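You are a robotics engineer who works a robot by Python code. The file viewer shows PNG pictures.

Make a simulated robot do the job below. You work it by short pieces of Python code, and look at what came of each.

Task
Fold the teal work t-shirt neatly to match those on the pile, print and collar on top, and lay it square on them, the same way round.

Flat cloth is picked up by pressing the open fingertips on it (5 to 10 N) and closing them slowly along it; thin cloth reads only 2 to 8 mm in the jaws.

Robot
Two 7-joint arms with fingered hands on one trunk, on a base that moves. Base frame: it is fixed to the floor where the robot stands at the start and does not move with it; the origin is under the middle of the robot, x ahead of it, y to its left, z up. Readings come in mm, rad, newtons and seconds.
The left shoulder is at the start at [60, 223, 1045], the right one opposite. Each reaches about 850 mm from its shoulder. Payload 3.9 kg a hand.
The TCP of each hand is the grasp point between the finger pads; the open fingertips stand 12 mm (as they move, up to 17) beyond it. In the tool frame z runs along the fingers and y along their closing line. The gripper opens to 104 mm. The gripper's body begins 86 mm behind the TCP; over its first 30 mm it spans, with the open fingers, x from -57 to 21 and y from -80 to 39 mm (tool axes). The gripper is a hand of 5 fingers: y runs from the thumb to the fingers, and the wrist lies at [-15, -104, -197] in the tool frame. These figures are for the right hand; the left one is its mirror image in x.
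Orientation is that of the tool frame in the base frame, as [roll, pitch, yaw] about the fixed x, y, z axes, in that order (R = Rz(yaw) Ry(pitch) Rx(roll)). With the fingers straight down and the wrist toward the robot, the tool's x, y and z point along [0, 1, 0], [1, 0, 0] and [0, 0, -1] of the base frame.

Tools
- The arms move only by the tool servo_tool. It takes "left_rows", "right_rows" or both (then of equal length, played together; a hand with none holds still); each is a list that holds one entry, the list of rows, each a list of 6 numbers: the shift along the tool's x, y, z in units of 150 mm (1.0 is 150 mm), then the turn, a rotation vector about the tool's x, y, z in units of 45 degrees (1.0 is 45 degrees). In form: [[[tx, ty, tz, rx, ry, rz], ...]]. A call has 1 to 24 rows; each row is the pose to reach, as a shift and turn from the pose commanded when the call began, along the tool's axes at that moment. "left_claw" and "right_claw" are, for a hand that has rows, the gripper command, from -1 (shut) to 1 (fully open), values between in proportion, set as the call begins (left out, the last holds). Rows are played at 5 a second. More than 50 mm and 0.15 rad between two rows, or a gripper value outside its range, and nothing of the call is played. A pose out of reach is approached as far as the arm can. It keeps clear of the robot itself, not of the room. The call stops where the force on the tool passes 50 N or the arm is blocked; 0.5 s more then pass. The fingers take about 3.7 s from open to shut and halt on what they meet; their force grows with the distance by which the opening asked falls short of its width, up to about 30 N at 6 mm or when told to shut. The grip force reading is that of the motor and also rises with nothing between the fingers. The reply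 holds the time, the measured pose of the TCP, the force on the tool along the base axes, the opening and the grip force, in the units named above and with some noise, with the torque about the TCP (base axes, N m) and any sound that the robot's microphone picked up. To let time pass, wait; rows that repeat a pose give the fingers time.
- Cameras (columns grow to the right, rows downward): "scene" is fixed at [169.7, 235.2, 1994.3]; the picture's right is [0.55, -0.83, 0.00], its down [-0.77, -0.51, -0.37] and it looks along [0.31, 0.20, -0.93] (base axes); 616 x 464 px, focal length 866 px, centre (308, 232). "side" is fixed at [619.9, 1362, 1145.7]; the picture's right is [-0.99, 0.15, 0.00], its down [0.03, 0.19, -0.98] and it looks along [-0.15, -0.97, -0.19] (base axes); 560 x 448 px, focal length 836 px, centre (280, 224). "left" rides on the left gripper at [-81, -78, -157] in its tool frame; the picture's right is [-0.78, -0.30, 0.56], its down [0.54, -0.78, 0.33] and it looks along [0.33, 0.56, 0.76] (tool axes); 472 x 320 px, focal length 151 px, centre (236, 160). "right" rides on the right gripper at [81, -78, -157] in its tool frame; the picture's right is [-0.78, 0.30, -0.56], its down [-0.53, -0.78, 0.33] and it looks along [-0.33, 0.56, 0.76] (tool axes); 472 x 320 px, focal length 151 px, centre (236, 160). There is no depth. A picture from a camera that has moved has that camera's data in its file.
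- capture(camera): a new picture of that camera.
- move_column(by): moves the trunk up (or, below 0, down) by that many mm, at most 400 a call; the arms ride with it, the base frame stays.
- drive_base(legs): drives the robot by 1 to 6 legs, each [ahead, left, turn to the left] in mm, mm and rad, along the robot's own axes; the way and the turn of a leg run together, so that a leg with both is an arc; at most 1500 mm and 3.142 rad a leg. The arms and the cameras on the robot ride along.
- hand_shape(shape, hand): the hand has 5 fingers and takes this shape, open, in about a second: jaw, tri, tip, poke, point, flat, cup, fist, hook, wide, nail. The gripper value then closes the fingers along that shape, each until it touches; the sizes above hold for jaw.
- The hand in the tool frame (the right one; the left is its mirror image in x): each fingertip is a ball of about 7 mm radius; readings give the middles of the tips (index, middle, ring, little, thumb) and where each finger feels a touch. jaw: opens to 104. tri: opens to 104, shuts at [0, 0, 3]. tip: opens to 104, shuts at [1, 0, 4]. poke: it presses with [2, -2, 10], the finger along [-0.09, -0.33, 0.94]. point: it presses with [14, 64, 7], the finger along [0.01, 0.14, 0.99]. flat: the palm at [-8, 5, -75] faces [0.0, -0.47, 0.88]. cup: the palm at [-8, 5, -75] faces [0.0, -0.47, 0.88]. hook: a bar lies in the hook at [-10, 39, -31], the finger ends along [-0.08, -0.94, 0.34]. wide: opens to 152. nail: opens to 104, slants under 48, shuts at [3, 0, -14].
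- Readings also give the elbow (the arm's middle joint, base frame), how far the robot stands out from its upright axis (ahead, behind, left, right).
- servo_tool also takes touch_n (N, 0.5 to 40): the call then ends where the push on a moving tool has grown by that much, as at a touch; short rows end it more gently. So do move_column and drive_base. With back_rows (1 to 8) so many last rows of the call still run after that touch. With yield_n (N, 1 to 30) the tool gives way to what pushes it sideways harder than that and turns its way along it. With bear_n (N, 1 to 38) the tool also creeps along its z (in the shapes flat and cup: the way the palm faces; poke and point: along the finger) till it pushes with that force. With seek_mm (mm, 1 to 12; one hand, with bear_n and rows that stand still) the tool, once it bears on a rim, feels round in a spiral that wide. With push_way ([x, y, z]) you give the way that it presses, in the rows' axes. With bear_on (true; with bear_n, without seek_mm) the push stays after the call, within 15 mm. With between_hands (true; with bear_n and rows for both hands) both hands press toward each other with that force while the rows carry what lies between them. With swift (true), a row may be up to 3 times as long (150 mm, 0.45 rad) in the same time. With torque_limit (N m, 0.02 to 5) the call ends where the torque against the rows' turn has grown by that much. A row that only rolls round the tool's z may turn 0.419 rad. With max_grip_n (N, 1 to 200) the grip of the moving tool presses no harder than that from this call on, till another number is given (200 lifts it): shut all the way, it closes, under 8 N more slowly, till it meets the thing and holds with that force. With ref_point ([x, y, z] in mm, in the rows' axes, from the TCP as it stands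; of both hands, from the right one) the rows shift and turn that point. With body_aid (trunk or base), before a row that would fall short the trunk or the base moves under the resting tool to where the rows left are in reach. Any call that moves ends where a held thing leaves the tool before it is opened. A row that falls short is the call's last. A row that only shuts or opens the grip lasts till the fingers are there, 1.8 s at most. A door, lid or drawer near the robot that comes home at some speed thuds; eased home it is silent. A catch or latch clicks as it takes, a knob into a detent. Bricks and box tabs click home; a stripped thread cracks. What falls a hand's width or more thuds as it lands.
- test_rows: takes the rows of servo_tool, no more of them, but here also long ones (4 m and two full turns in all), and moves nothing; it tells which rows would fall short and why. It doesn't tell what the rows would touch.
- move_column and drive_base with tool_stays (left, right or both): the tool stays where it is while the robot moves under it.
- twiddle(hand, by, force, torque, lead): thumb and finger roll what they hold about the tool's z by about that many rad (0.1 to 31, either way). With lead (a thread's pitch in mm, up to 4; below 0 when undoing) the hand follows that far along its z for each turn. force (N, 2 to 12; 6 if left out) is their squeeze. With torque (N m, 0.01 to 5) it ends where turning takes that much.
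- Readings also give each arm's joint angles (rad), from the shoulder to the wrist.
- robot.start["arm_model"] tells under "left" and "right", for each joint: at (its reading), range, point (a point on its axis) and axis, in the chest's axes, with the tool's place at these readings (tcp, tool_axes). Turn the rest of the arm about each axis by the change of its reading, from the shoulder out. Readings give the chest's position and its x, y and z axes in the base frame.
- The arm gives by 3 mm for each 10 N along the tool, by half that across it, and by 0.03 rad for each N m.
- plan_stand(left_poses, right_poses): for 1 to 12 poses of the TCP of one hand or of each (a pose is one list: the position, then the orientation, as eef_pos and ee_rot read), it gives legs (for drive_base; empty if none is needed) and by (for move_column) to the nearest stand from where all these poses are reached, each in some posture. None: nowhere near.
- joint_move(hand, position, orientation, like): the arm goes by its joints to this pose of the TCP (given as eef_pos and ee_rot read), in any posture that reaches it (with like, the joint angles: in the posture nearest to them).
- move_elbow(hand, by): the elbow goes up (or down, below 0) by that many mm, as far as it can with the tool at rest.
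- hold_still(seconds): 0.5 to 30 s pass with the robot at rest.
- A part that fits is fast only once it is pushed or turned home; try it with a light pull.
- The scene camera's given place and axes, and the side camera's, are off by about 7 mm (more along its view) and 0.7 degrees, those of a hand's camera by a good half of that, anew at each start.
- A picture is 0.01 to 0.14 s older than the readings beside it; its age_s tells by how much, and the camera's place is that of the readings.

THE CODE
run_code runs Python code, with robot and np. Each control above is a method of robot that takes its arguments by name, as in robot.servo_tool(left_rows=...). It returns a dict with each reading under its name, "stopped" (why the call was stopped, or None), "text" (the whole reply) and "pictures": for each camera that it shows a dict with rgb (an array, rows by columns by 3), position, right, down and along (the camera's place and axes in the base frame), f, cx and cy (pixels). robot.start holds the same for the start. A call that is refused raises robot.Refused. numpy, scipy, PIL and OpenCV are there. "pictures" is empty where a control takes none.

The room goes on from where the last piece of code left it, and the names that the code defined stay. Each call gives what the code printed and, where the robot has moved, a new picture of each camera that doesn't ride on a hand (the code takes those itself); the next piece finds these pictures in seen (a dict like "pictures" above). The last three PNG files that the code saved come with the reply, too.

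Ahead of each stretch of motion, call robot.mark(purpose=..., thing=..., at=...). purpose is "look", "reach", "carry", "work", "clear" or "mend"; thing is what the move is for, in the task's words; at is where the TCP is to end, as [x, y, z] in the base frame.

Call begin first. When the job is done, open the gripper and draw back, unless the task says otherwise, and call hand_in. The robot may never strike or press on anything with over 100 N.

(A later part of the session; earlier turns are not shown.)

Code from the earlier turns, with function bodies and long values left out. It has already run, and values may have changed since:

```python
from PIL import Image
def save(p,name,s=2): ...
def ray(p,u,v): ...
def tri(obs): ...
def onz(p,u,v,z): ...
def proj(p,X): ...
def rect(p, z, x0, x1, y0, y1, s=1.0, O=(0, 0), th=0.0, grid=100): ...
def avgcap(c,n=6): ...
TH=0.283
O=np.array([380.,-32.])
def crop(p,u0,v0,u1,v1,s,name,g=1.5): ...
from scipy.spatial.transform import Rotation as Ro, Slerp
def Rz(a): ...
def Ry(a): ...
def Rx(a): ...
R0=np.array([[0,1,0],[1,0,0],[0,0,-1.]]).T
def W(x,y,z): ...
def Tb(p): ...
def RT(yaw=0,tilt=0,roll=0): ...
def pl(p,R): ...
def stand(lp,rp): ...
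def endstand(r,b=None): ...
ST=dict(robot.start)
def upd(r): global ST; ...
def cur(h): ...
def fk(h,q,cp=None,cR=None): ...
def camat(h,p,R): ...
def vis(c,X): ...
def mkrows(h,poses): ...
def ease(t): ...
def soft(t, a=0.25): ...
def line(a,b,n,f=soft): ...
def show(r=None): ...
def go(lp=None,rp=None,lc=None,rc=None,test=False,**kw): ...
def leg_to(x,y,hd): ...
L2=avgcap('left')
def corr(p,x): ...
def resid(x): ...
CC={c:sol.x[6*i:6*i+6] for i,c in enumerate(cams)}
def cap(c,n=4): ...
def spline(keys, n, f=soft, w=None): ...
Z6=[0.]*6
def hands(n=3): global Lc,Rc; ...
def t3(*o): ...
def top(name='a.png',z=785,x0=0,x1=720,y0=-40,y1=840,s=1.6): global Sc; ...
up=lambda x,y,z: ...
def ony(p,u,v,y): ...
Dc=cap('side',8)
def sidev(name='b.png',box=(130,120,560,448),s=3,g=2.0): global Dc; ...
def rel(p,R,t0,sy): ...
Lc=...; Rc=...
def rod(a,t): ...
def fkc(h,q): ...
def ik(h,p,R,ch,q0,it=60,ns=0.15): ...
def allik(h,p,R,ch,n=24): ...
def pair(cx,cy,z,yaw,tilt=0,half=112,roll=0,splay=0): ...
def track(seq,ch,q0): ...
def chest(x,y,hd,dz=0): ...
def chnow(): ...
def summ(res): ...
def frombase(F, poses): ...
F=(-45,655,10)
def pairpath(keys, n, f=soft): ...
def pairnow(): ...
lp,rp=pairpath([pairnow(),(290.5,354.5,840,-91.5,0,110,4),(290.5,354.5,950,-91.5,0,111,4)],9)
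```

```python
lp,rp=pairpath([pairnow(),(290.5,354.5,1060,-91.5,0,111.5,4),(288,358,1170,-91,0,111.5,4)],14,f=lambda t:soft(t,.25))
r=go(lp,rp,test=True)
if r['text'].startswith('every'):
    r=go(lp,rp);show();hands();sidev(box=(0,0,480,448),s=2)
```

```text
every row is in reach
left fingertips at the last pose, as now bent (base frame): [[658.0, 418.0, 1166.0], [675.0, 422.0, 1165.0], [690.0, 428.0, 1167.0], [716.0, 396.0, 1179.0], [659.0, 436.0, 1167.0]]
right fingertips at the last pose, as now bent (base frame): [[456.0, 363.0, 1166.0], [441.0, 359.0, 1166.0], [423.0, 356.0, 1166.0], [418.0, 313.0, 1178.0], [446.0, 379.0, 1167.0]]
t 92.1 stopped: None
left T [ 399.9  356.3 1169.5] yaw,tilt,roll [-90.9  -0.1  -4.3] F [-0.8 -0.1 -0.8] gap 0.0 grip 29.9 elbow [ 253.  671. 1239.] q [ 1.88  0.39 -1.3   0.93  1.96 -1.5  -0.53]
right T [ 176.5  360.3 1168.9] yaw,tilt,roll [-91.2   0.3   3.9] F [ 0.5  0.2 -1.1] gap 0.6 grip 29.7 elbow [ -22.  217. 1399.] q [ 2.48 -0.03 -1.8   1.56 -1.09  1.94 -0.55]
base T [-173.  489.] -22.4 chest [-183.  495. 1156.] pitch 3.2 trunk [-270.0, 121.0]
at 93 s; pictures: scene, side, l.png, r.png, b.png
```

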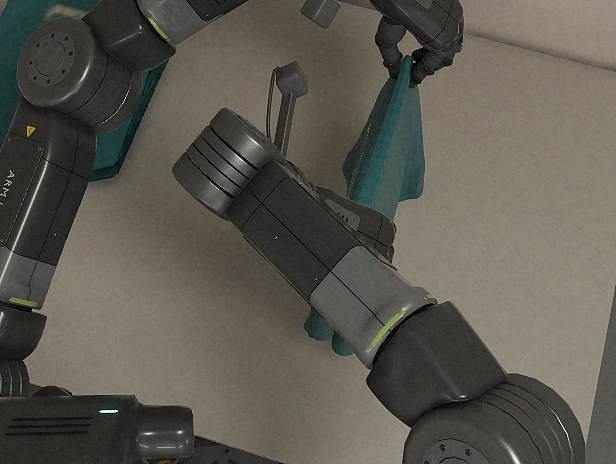

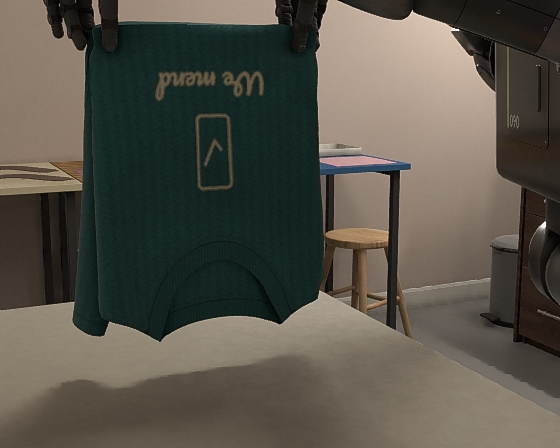

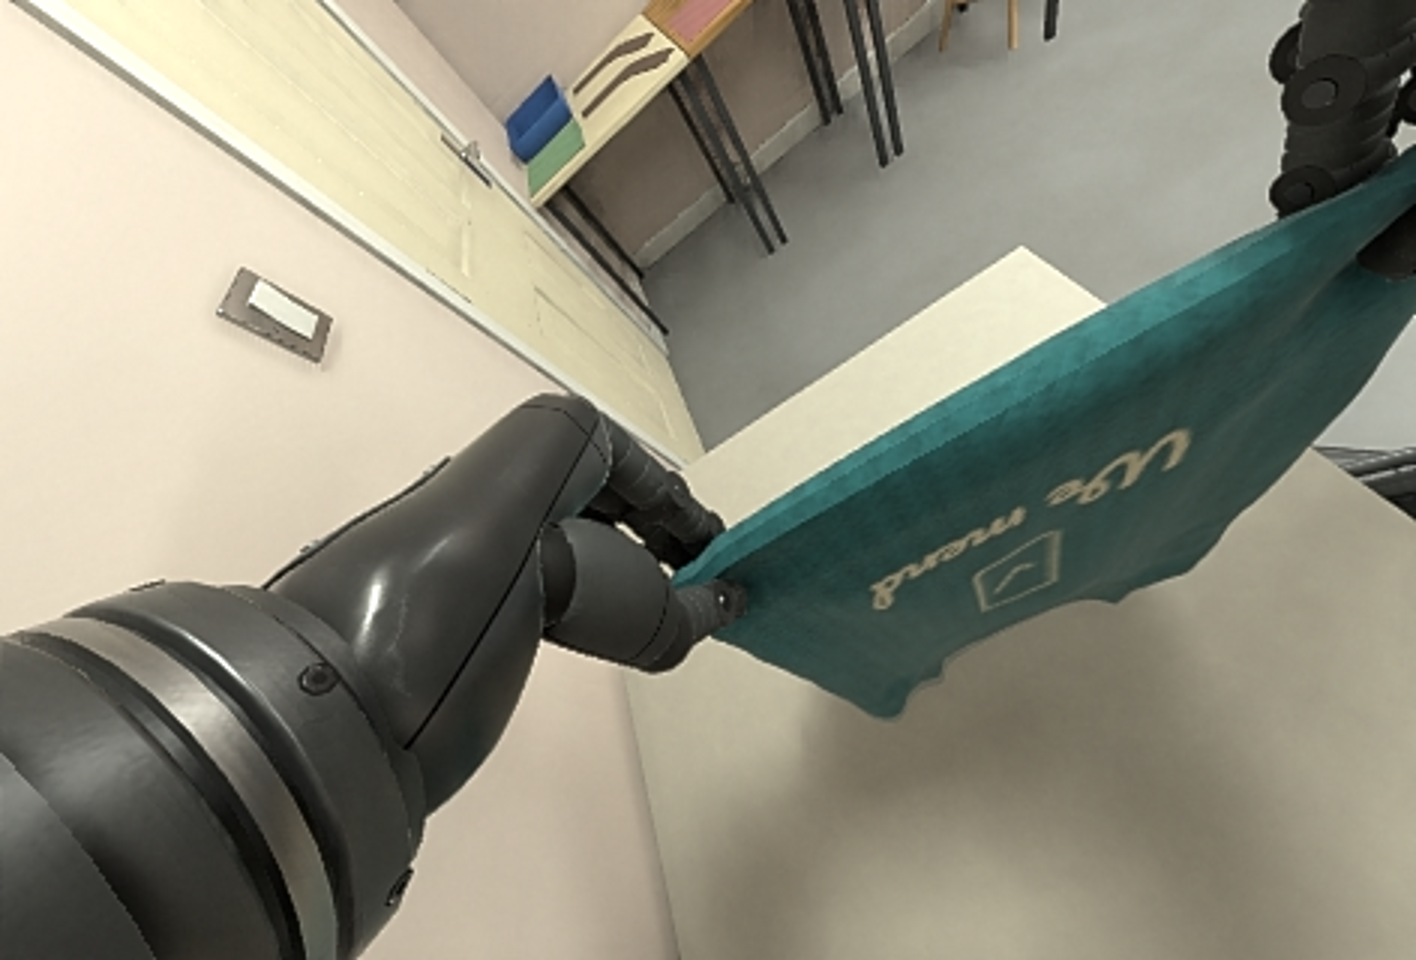

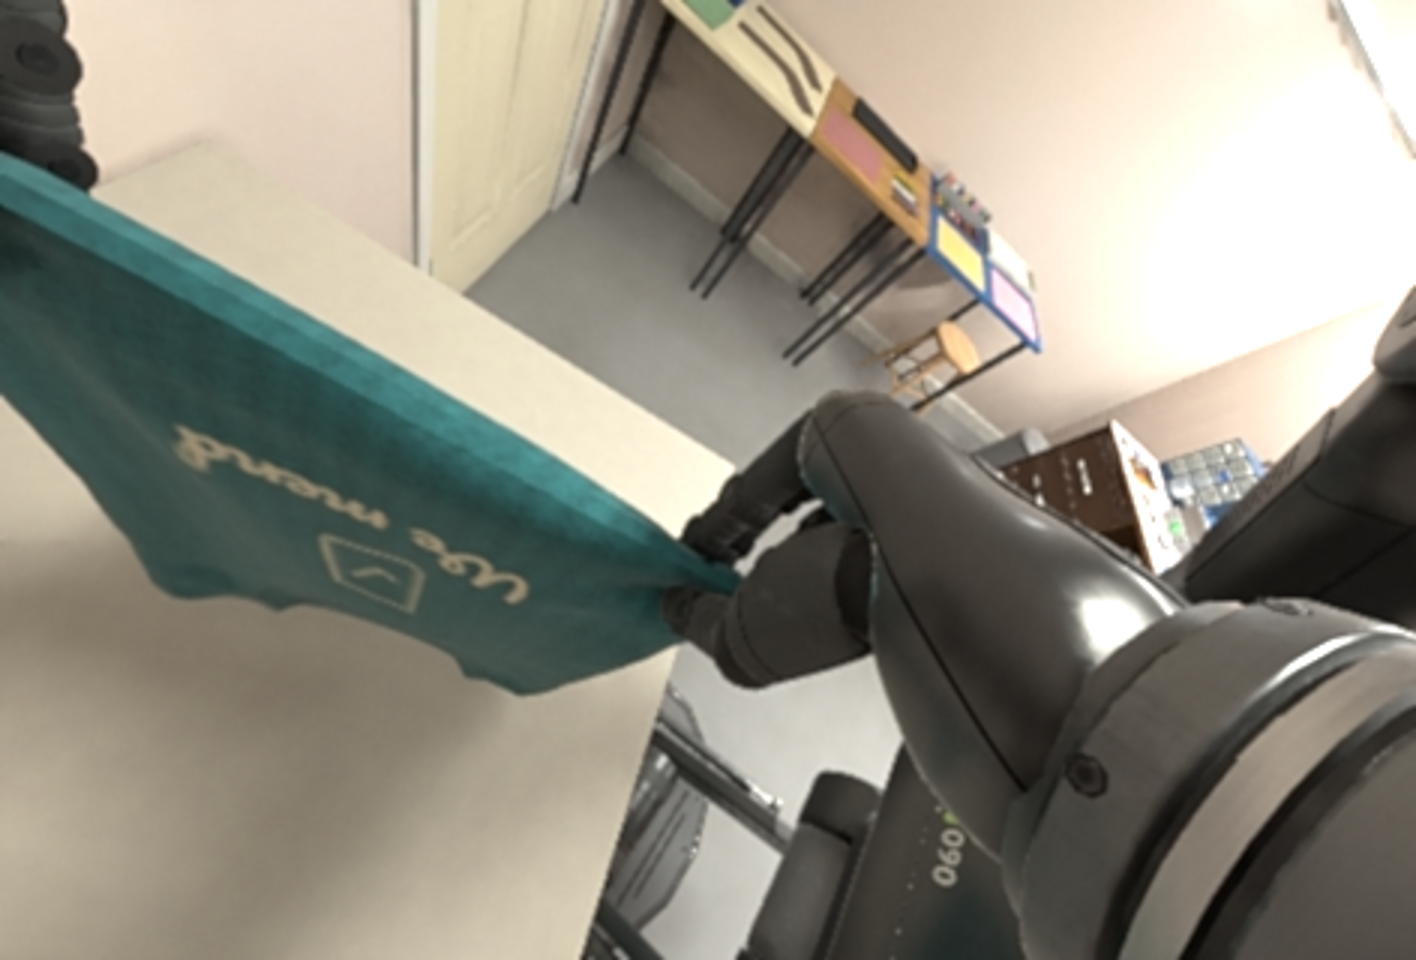

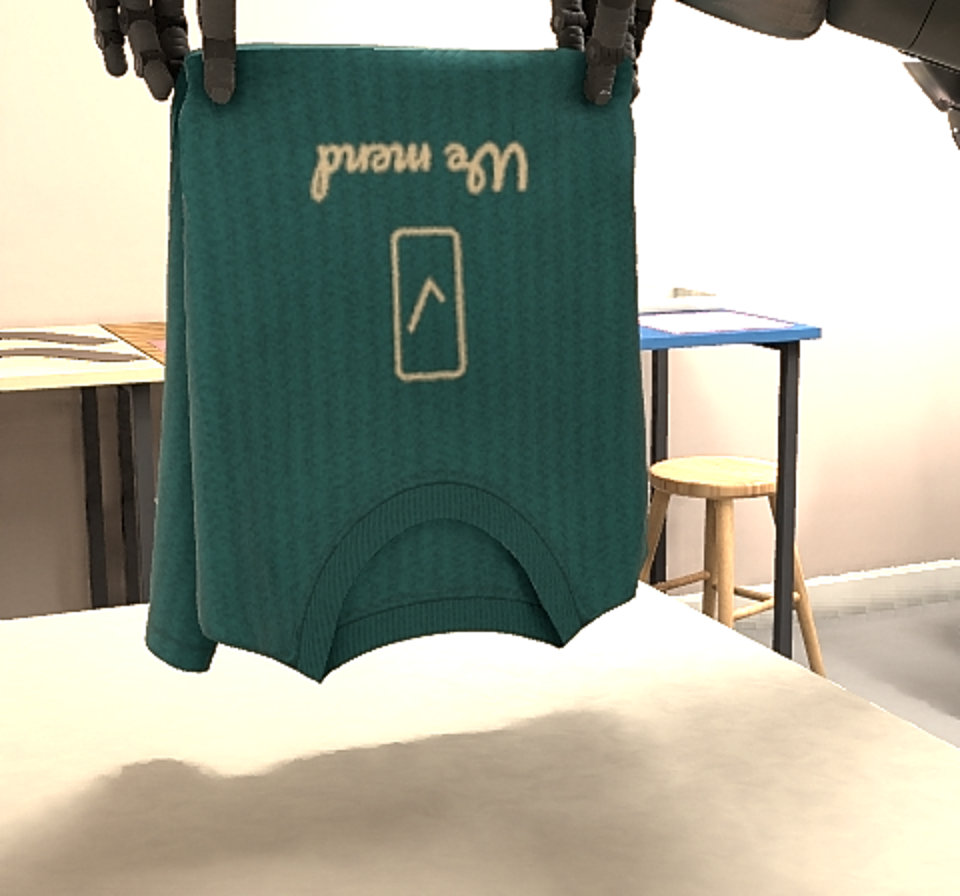

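```python
Sc=cap('scene',6)
crop(Sc,290,30,460,370,4,'a.png',2.0)
crop(Dc,55,180,205,360,6,'b.png',2.6)
print('tip far',t3((Dc,160,342),(Lc,940/3,680/3),(Rc,280/3,611/3)))
print('tip near',t3((Dc,282,325),(Lc,1116/3,604/3),(Rc,468/3,677/3)))
print('shoulder far',t3((Dc,103,319),(Lc,885/3,718/3),(Rc,180/3,597/3)))
print('shoulder near',t3((Dc,318,298),(Lc,1190/3,572/3),(Rc,525/3,697/3)))
print('hem far a',t3((Dc,74,322),(Sc,421,196)),'b',t3((Dc,104,335),(Sc,399,202)))
print('apex',ony(Dc,200,23,365),ony(Dc,95,26,363),ony(Dc,316,28,367))
```

```text
tip far (array([365., 409., 839.]), [0.6, 2.3, 2.4])
tip near (array([215., 408., 838.]), [0.8, 2.7, 2.5])
shoulder far (array([420., 421., 873.]), [11.1, 2.1, 11.4])
shoulder near (array([167., 408., 865.]), [0.8, 3.4, 3.4])
hem far a (array([428., 303., 836.]), [11.6, 11.6]) b (array([406., 333., 829.]), [5.1, 5.1])
apex [ 296.  365. 1187.] [ 412.  363. 1182.] [ 151.  367. 1183.]
at 93 s; pictures: a.png, b.png
```

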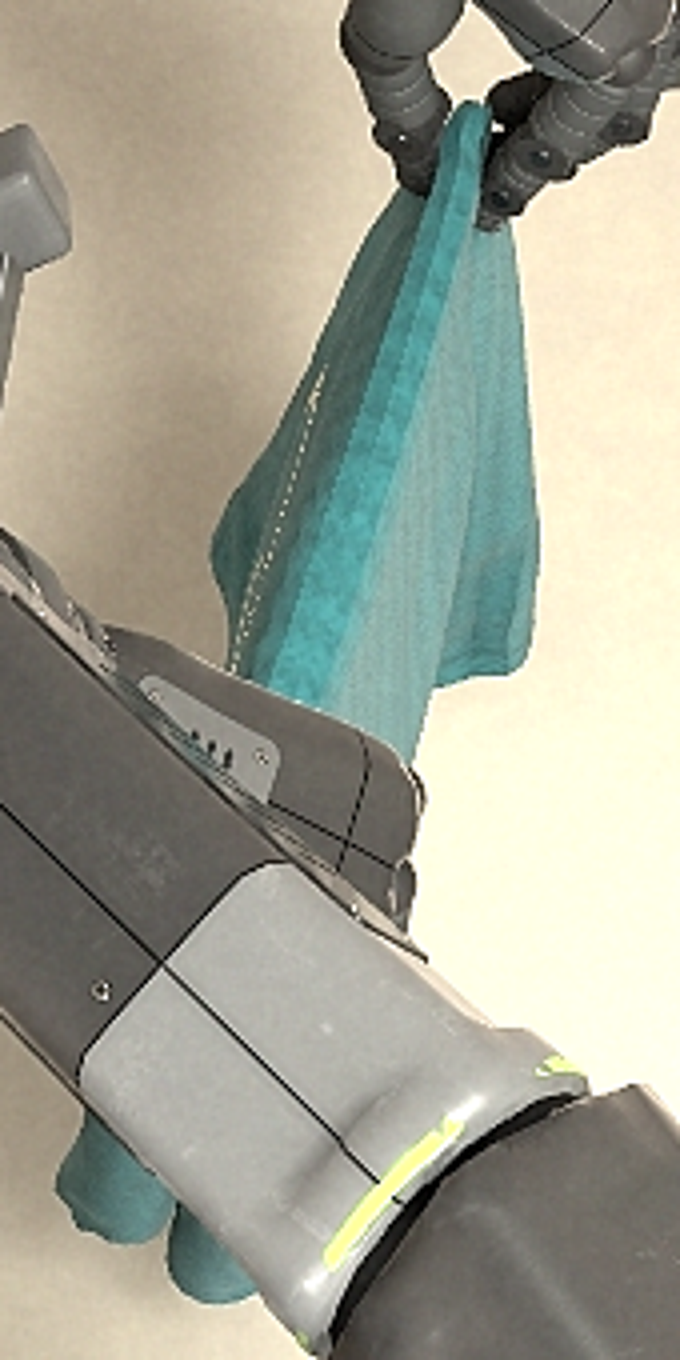

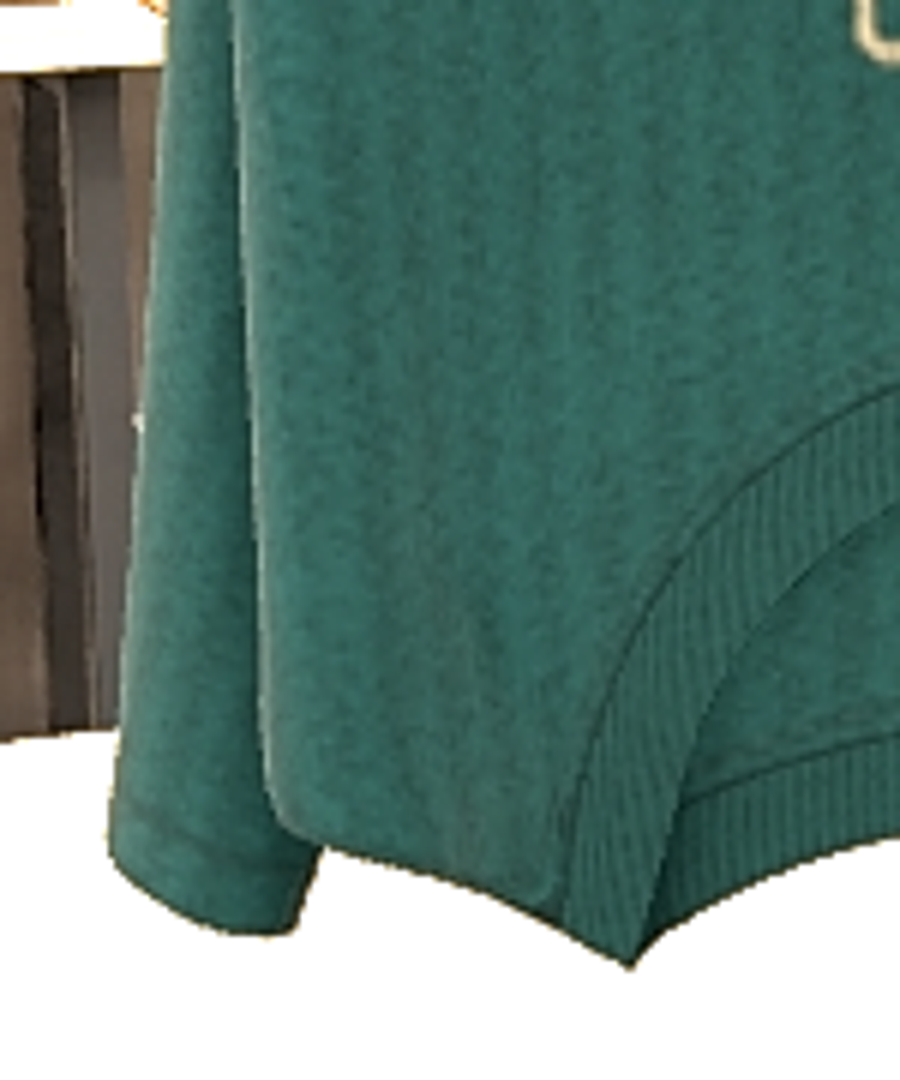

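```python
print([ony(Dc,95,336,y) for y in(320,360,400)])
def pair_from(F,key):
    b=ST['robot x, y, heading'];bt=Tb([b[0],b[1],0]);hd=np.degrees(b[2]-TH)
    d=Rz(np.radians(hd-F[2]))@np.array([key[0]-F[0],key[1]-F[1],0])
    return (bt[0]+d[0],bt[1]+d[1],key[2],key[3]+hd-F[2])+tuple(key[4:])
carry=pair_from(F,(240,901,1168,0.5,0,111.5,4));print(np.round(carry,1))
lp,rp=pairpath([pairnow(),carry],16,f=lambda t:soft(t,.35))
KL=[(238,901,1118,.5,2),(290,901,1113,.5,4),(330,901,1100,.5,5),(380,902,1060,.5,5),(440,902,1005,.5,5),(500,903,950,.5,4),(560,903,895,.5,2),(600,904,862,.5,0),(625,904,845,.5,0),(650,904,850,.5,6)]
seq=[frombase(F,pair(*k,111.5,4)) for k in KL]
r=go(lp[1::2]+[s['left'] for s in seq],rp[1::2]+[s['right'] for s in seq],test=True)
if r['text'].startswith('every'):
    robot.mark(purpose='carry',thing='teal work t-shirt, onto the pile',at=[float(v) for v in W(624,1015,845)])
    r=go(lp,rp);show();sidev(box=(0,0,560,448),s=2)
```

```text
[array([418., 320., 827.]), array([427., 360., 841.]), array([435., 400., 854.])]
[ 199.1  543.9 1168.   -31.9    0.   111.5    4. ]
every row is in reach
left fingertips at the last pose, as now bent (base frame): [[846.0, 534.0, 847.0], [851.0, 551.0, 846.0], [853.0, 566.0, 848.0], [893.0, 573.0, 864.0], [830.0, 544.0, 846.0]]
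right fingertips at the last pose, as now bent (base frame): [[789.0, 335.0, 848.0], [784.0, 319.0, 848.0], [777.0, 302.0, 848.0], [811.0, 276.0, 864.0], [770.0, 334.0, 848.0]]
t 97.3 stopped: None
left T [ 257.8  638.1 1166.1] yaw,tilt,roll [-32.    0.1  -4.2] F [-0.4 -0.6 -0.8] gap 0.0 grip 30.5 elbow [ 117.  957. 1192.] q [ 2.08  1.4  -1.24  2.19  1.75 -1.61  0.7 ]
right T [ 140.   449.5 1167.9] yaw,tilt,roll [-31.8   0.1   3.9] F [-0.1  0.6 -0.7] gap 0.0 grip 30.1 elbow [ -40.  188. 1405.] q [ 2.5   0.08 -1.55  1.91 -1.34  1.57 -1.14]
base T [-173.  489.] -22.4 chest [-185.  497. 1155.] pitch 3.1 trunk [-270.0, 121.0]
at 98 s; pictures: scene, side, b.png
```

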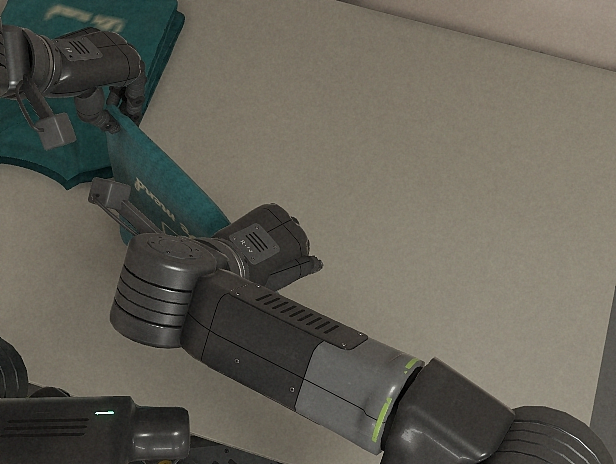

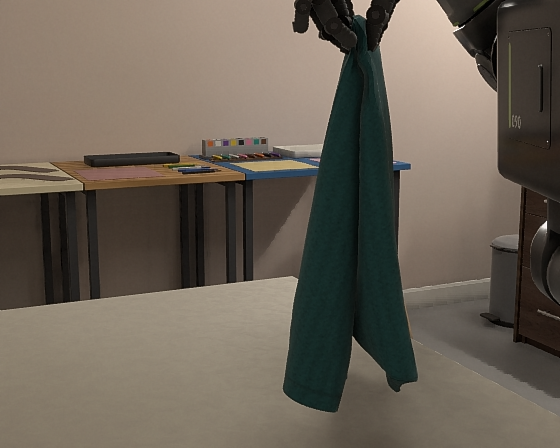

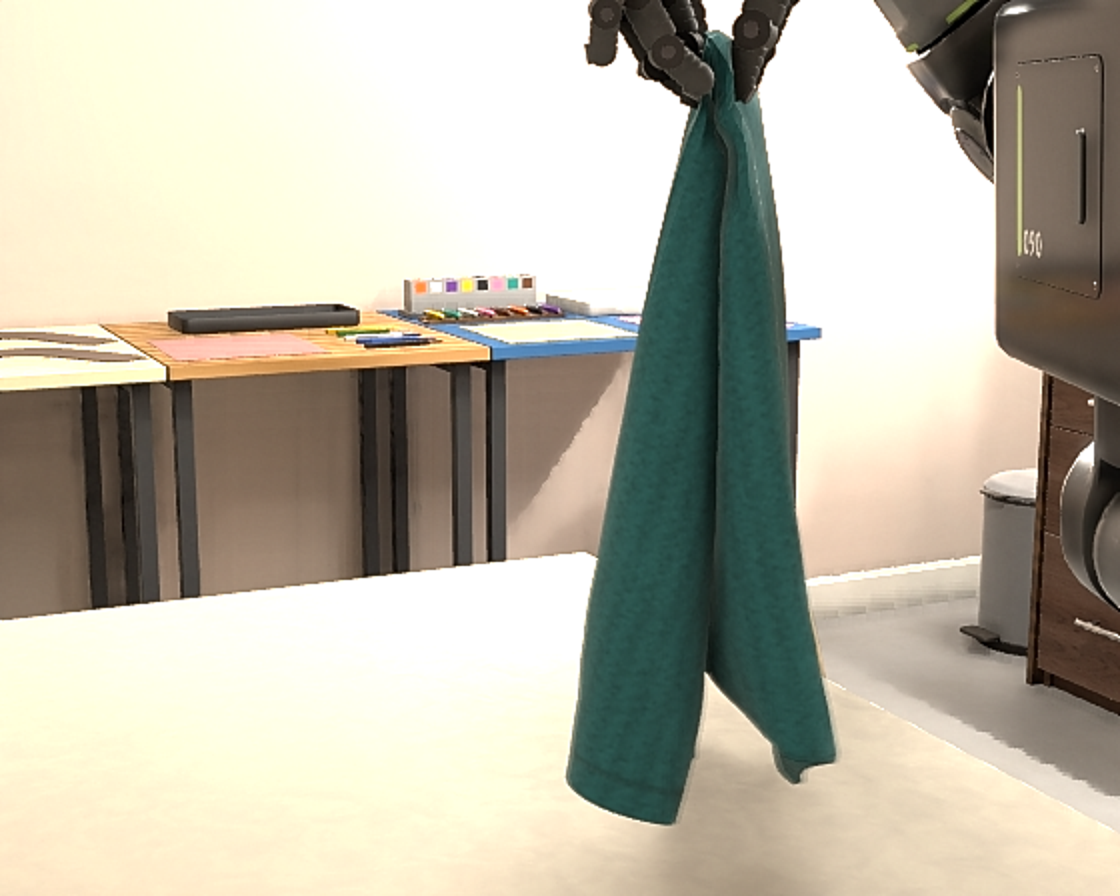

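```python
lg=leg_to(-48,652,10);print(lg)
r=upd(robot.drive_base(legs=[lg]));show();print(np.round(pairnow(),1));hands()
Sc=cap('scene');crop(Sc,0,0,300,300,4,'a.png',1.8)
```

```text
[108.55397484506413, 177.97404435901424, 0.5655329251994329]
t 100.2 stopped: None
left T [ 233.2 1014.  1165.7] yaw,tilt,roll [ 0.9  0.1 -4.3] F [ 0.1 -0.5 -0.8] gap 0.0 grip 30.2 elbow [ -59. 1203. 1192.] q [ 2.08  1.4  -1.24  2.19  1.75 -1.61  0.7 ]
right T [ 236.4  791.1 1167.7] yaw,tilt,roll [1.1 0.2 4. ] F [ 0.1  0.7 -0.6] gap 0.0 grip 30.4 elbow [ 228.  471. 1405.] q [ 2.5   0.08 -1.55  1.91 -1.34  1.57 -1.14]
base T [-47. 654.] 10.5 chest [ -62.  655. 1155.] pitch 3.1 trunk [-270.0, 121.0]
[ 234.8  902.5 1166.7    0.8    0.1  111.5    4.2]
at 102 s; pictures: scene, side, l.png, r.png, a.png
```

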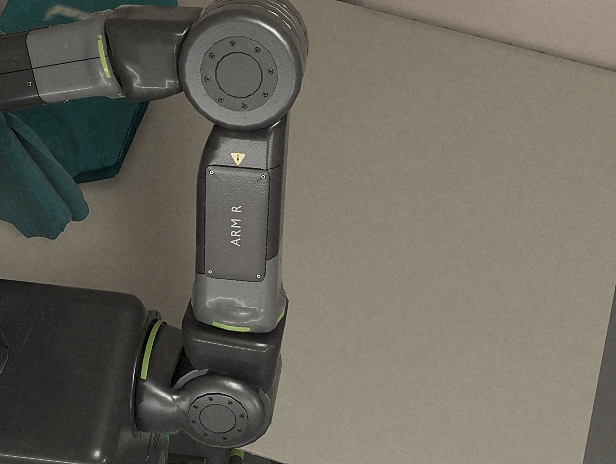

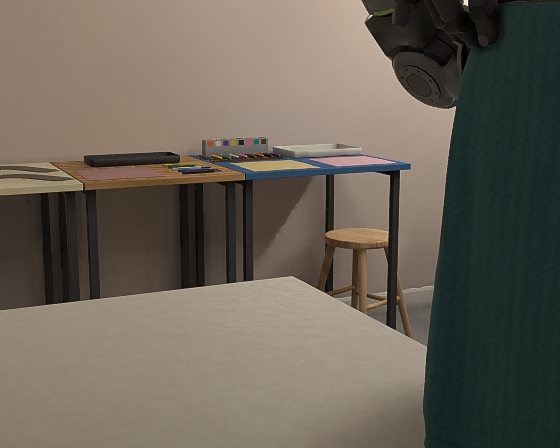

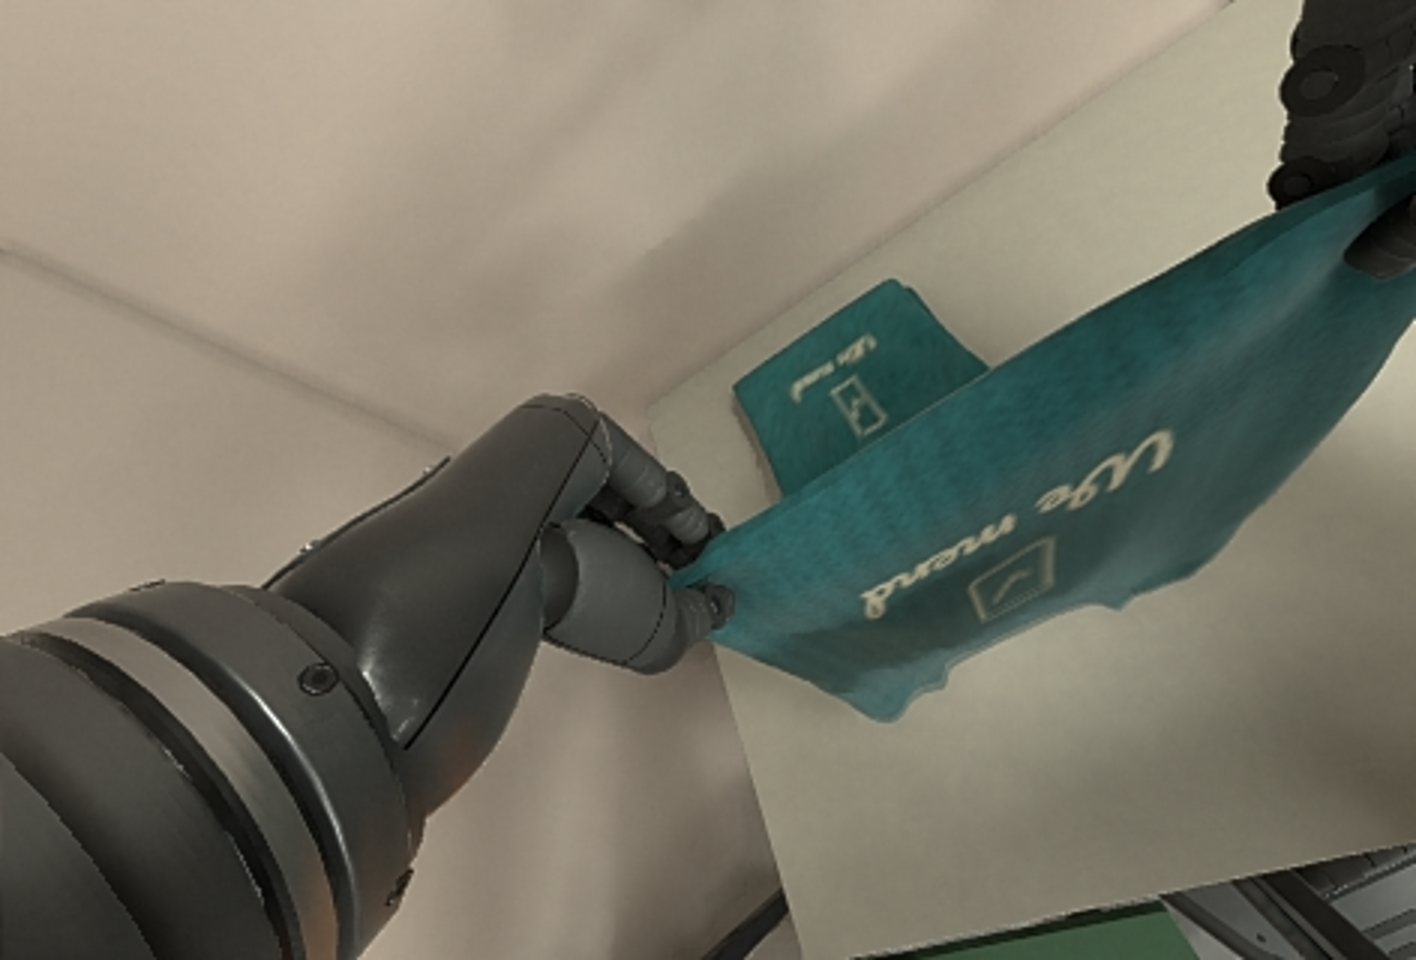

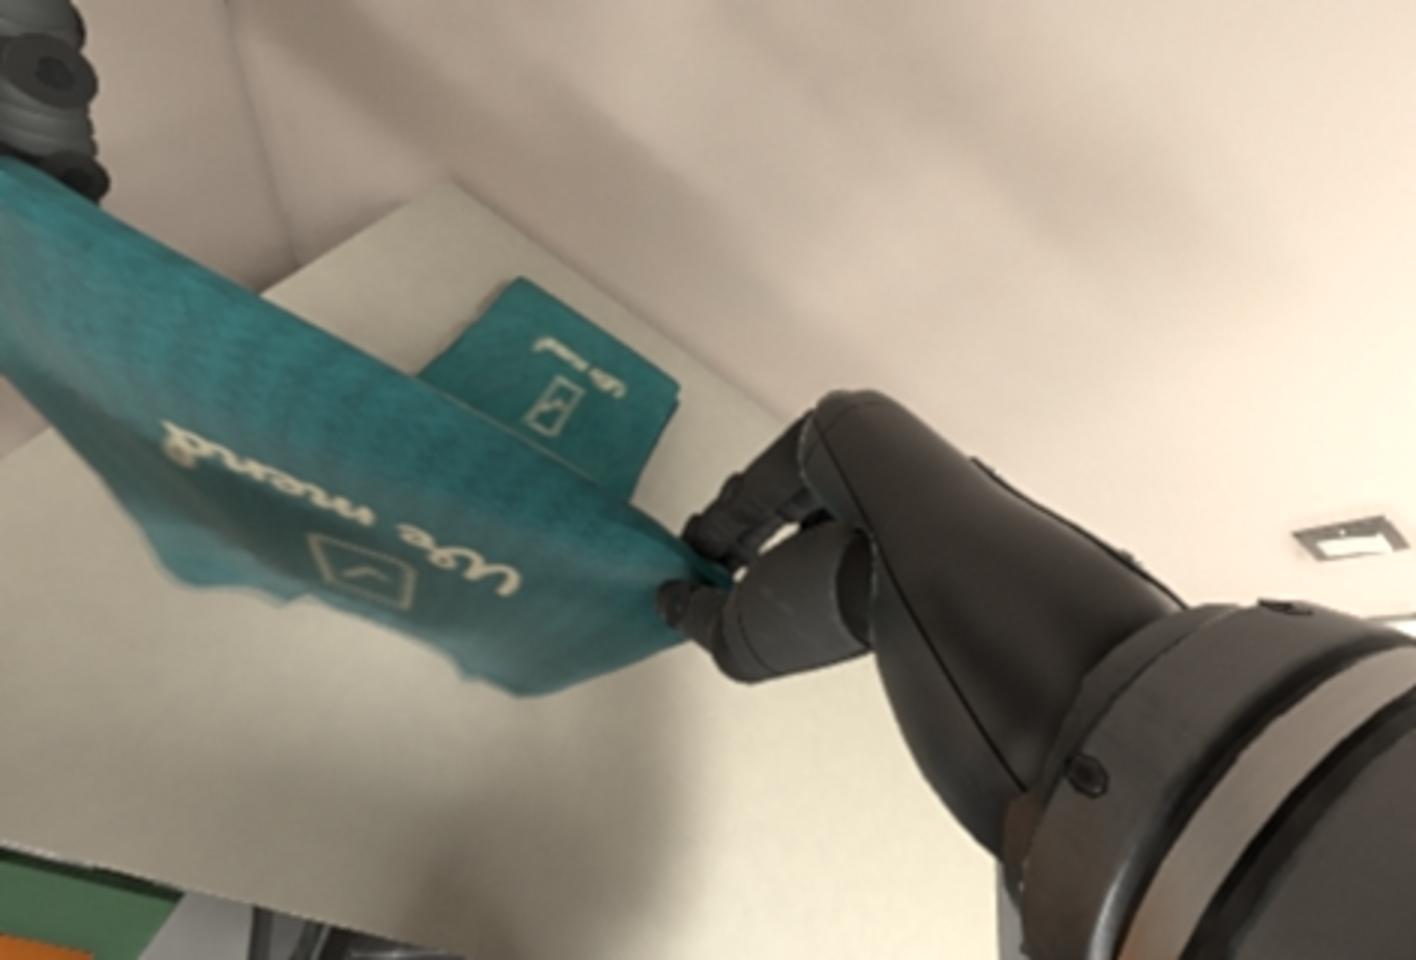

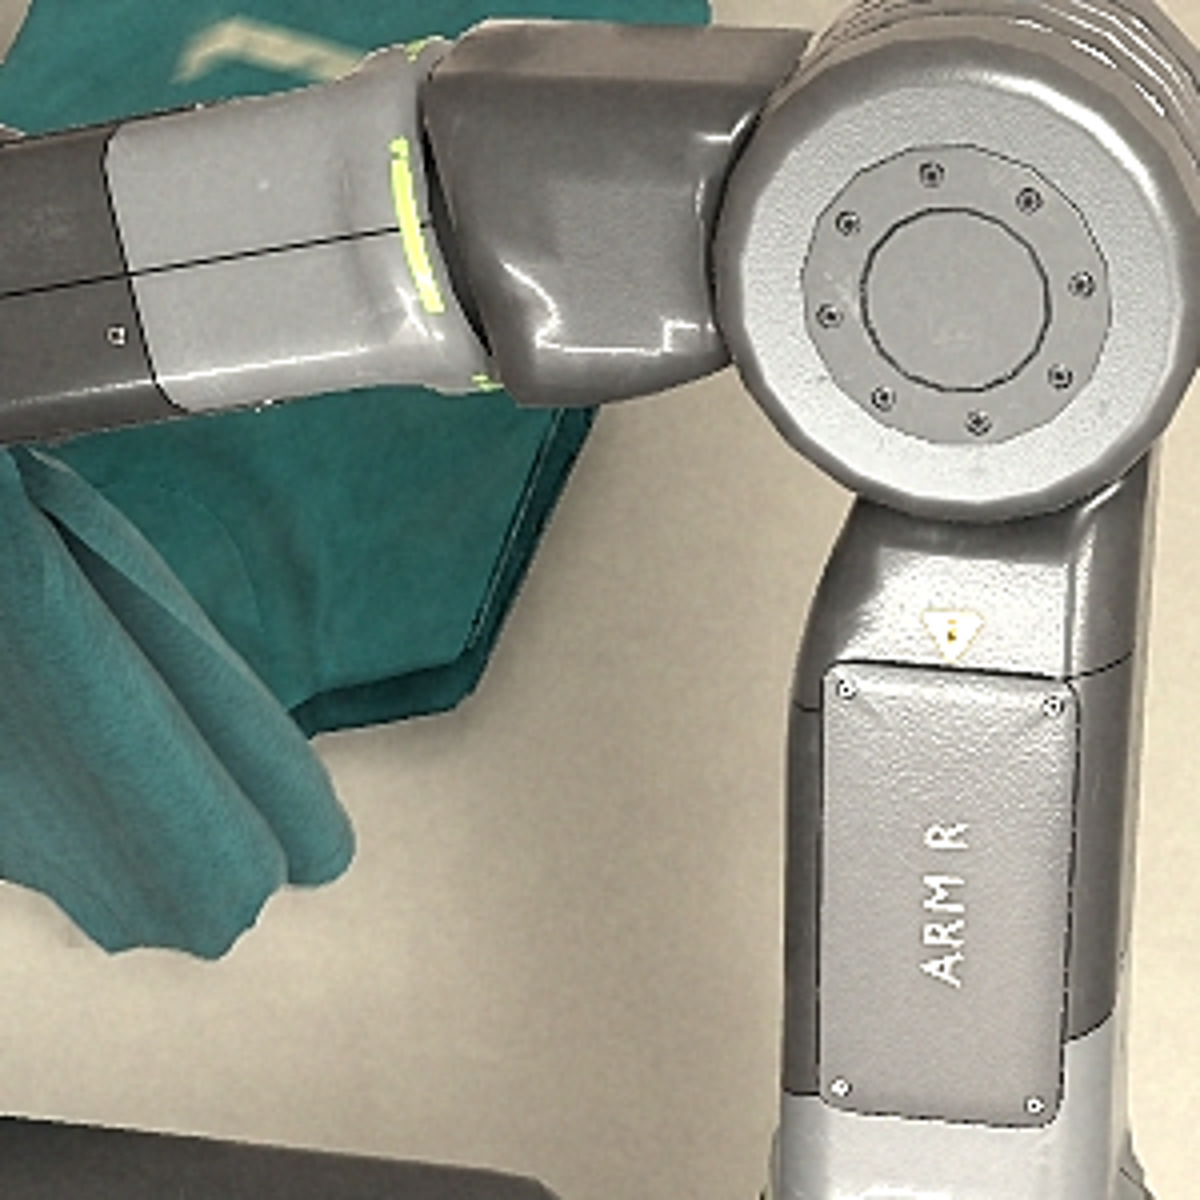

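```python
print('far left',t3((Lc,733/3,386/3),(Rc,520/3,276/3),(corr(L2,CC['left']),637/3,160/3)))
print('far right',t3((Lc,892/3,278/3),(Rc,681/3,386/3)))
print('tip L',t3((Lc,945/3,685/3),(Rc,283/3,608/3)),'tip R',t3((Lc,1119/3,609/3),(Rc,464/3,679/3),(Sc,112/4,954/4)))
print('sh L',t3((Lc,887/3,723/3),(Rc,185/3,586/3)),'sh R',t3((Lc,1190/3,576/3),(Rc,523/3,697/3),(Sc,212/4,960/4)))
for z in(835,850,865):print('hem R',z,Tb(onz(Sc,335/4,875/4,z)).round())
Image.fromarray(np.hstack([rect(Lc,813,380,720,720,1100,s=2,O=O,th=TH,grid=50),rect(Rc,813,380,720,720,1100,s=2,O=O,th=TH,grid=50)])).save('c.png')
```

```text
far left (array([ 651., 1040.,  810.]), [1.6, 1.2, 2.4])
far right (array([651., 774., 812.]), [1.1, 1.1])
tip L (array([179., 975., 841.]), [3.5, 3.5]) tip R (array([184., 828., 838.]), [2.3, 1.7, 0.9])
sh L (array([ 168., 1039.,  829.]), [3.8, 3.8]) sh R (array([186., 781., 864.]), [2.9, 3.3, 0.5])
hem R 835 [238. 764. 835.]
hem R 850 [233. 758. 850.]
hem R 865 [228. 752. 865.]
at 102 s; pictures: c.png
```

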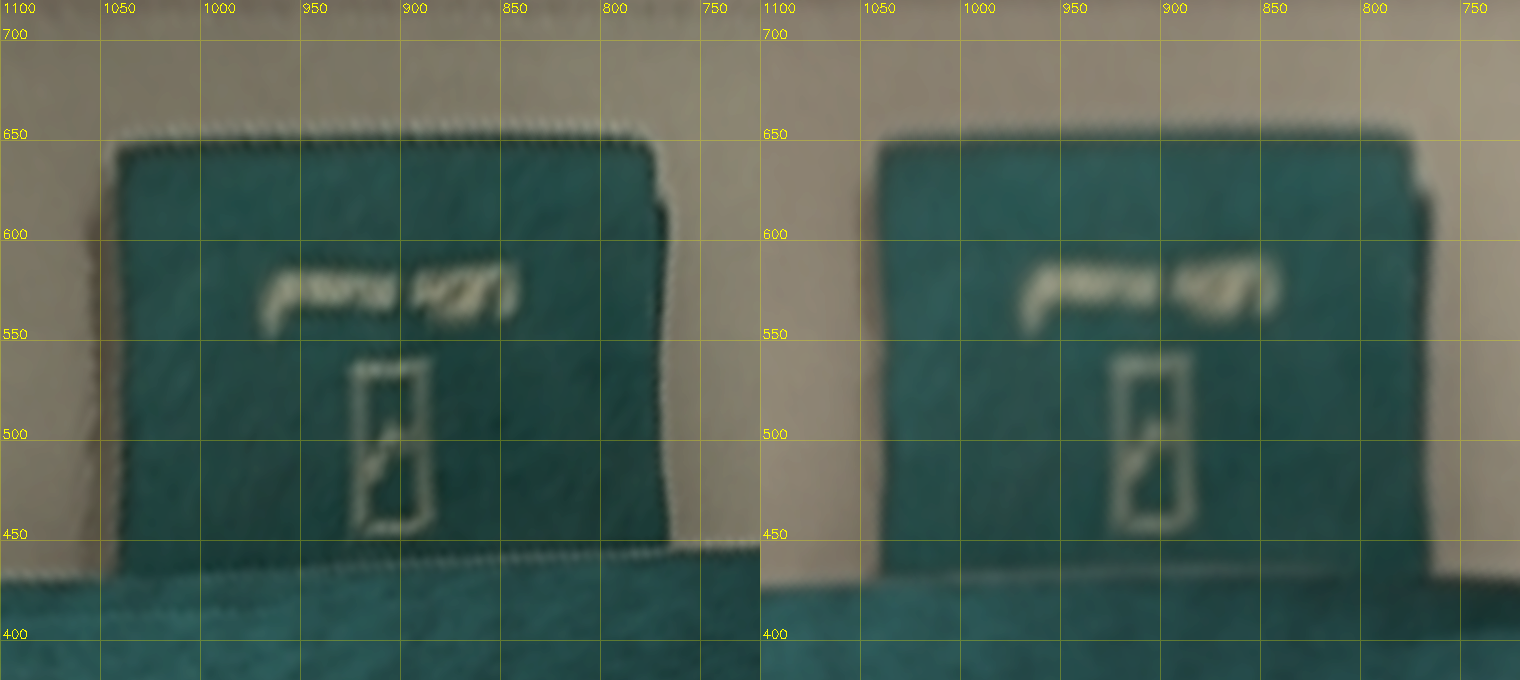

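```python
robot.mark(purpose='carry',thing='teal work t-shirt, onto the pile',at=[float(v) for v in W(624,1016,845)])
lp,rp=pairpath([pairnow(),(240,902,1132,.7,0,111.5,4),(262,902,1121,.7,1,111.5,4),(310,902,1118,.7,2,111.5,4),(350,902.5,1110,.7,3,111.5,4),(395,903,1082,.7,3,111.5,4)],15,f=lambda t:soft(t,.2))
KL=[(460,903,1020,.7,3),(520,904,957,.7,2),(575,904,897,.7,0),(608,905,862,.7,0),(625,905,845,.7,0),(650,905,850,.7,6)]
seq=[pair(*k,111.5,4) for k in KL]
r=go(lp[2::3]+[s['left'] for s in seq],rp[2::3]+[s['right'] for s in seq],test=True)
if r['text'].startswith('every'):
    r=go(lp,rp);show();hands();Sc=cap('scene');crop(Sc,0,0,260,260,5,'a.png',1.9)
```

```text
every row is in reach
left fingertips at the last pose, as now bent (base frame): [[722.0, 1119.0, 847.0], [719.0, 1137.0, 845.0], [712.0, 1151.0, 848.0], [741.0, 1178.0, 863.0], [703.0, 1124.0, 846.0]]
right fingertips at the last pose, as now bent (base frame): [[785.0, 919.0, 847.0], [789.0, 901.0, 845.0], [792.0, 885.0, 848.0], [835.0, 882.0, 863.0], [769.0, 911.0, 846.0]]
t 106.0 stopped: None
left T [ 393.7 1013.9 1082.1] yaw,tilt,roll [ 0.6  2.7 -4. ] F [-0.1 -0.7 -0.6] gap 0.0 grip 29.9 elbow [  32. 1191. 1187.] q [ 1.82  1.15 -1.42  1.92  1.41 -1.25  0.66]
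right T [ 395.7  790.7 1082.3] yaw,tilt,roll [0.7 2.9 4. ] F [-0.2  0.6 -0.5] gap 0.0 grip 29.6 elbow [ 287.  463. 1341.] q [ 2.25  0.14 -1.85  1.77 -1.7   1.35 -1.31]
base T [-47. 654.] 10.5 chest [ -60.  654. 1155.] pitch 3.2 trunk [-270.0, 121.0]
at 106 s; pictures: scene, side, l.png, r.png, a.png
```

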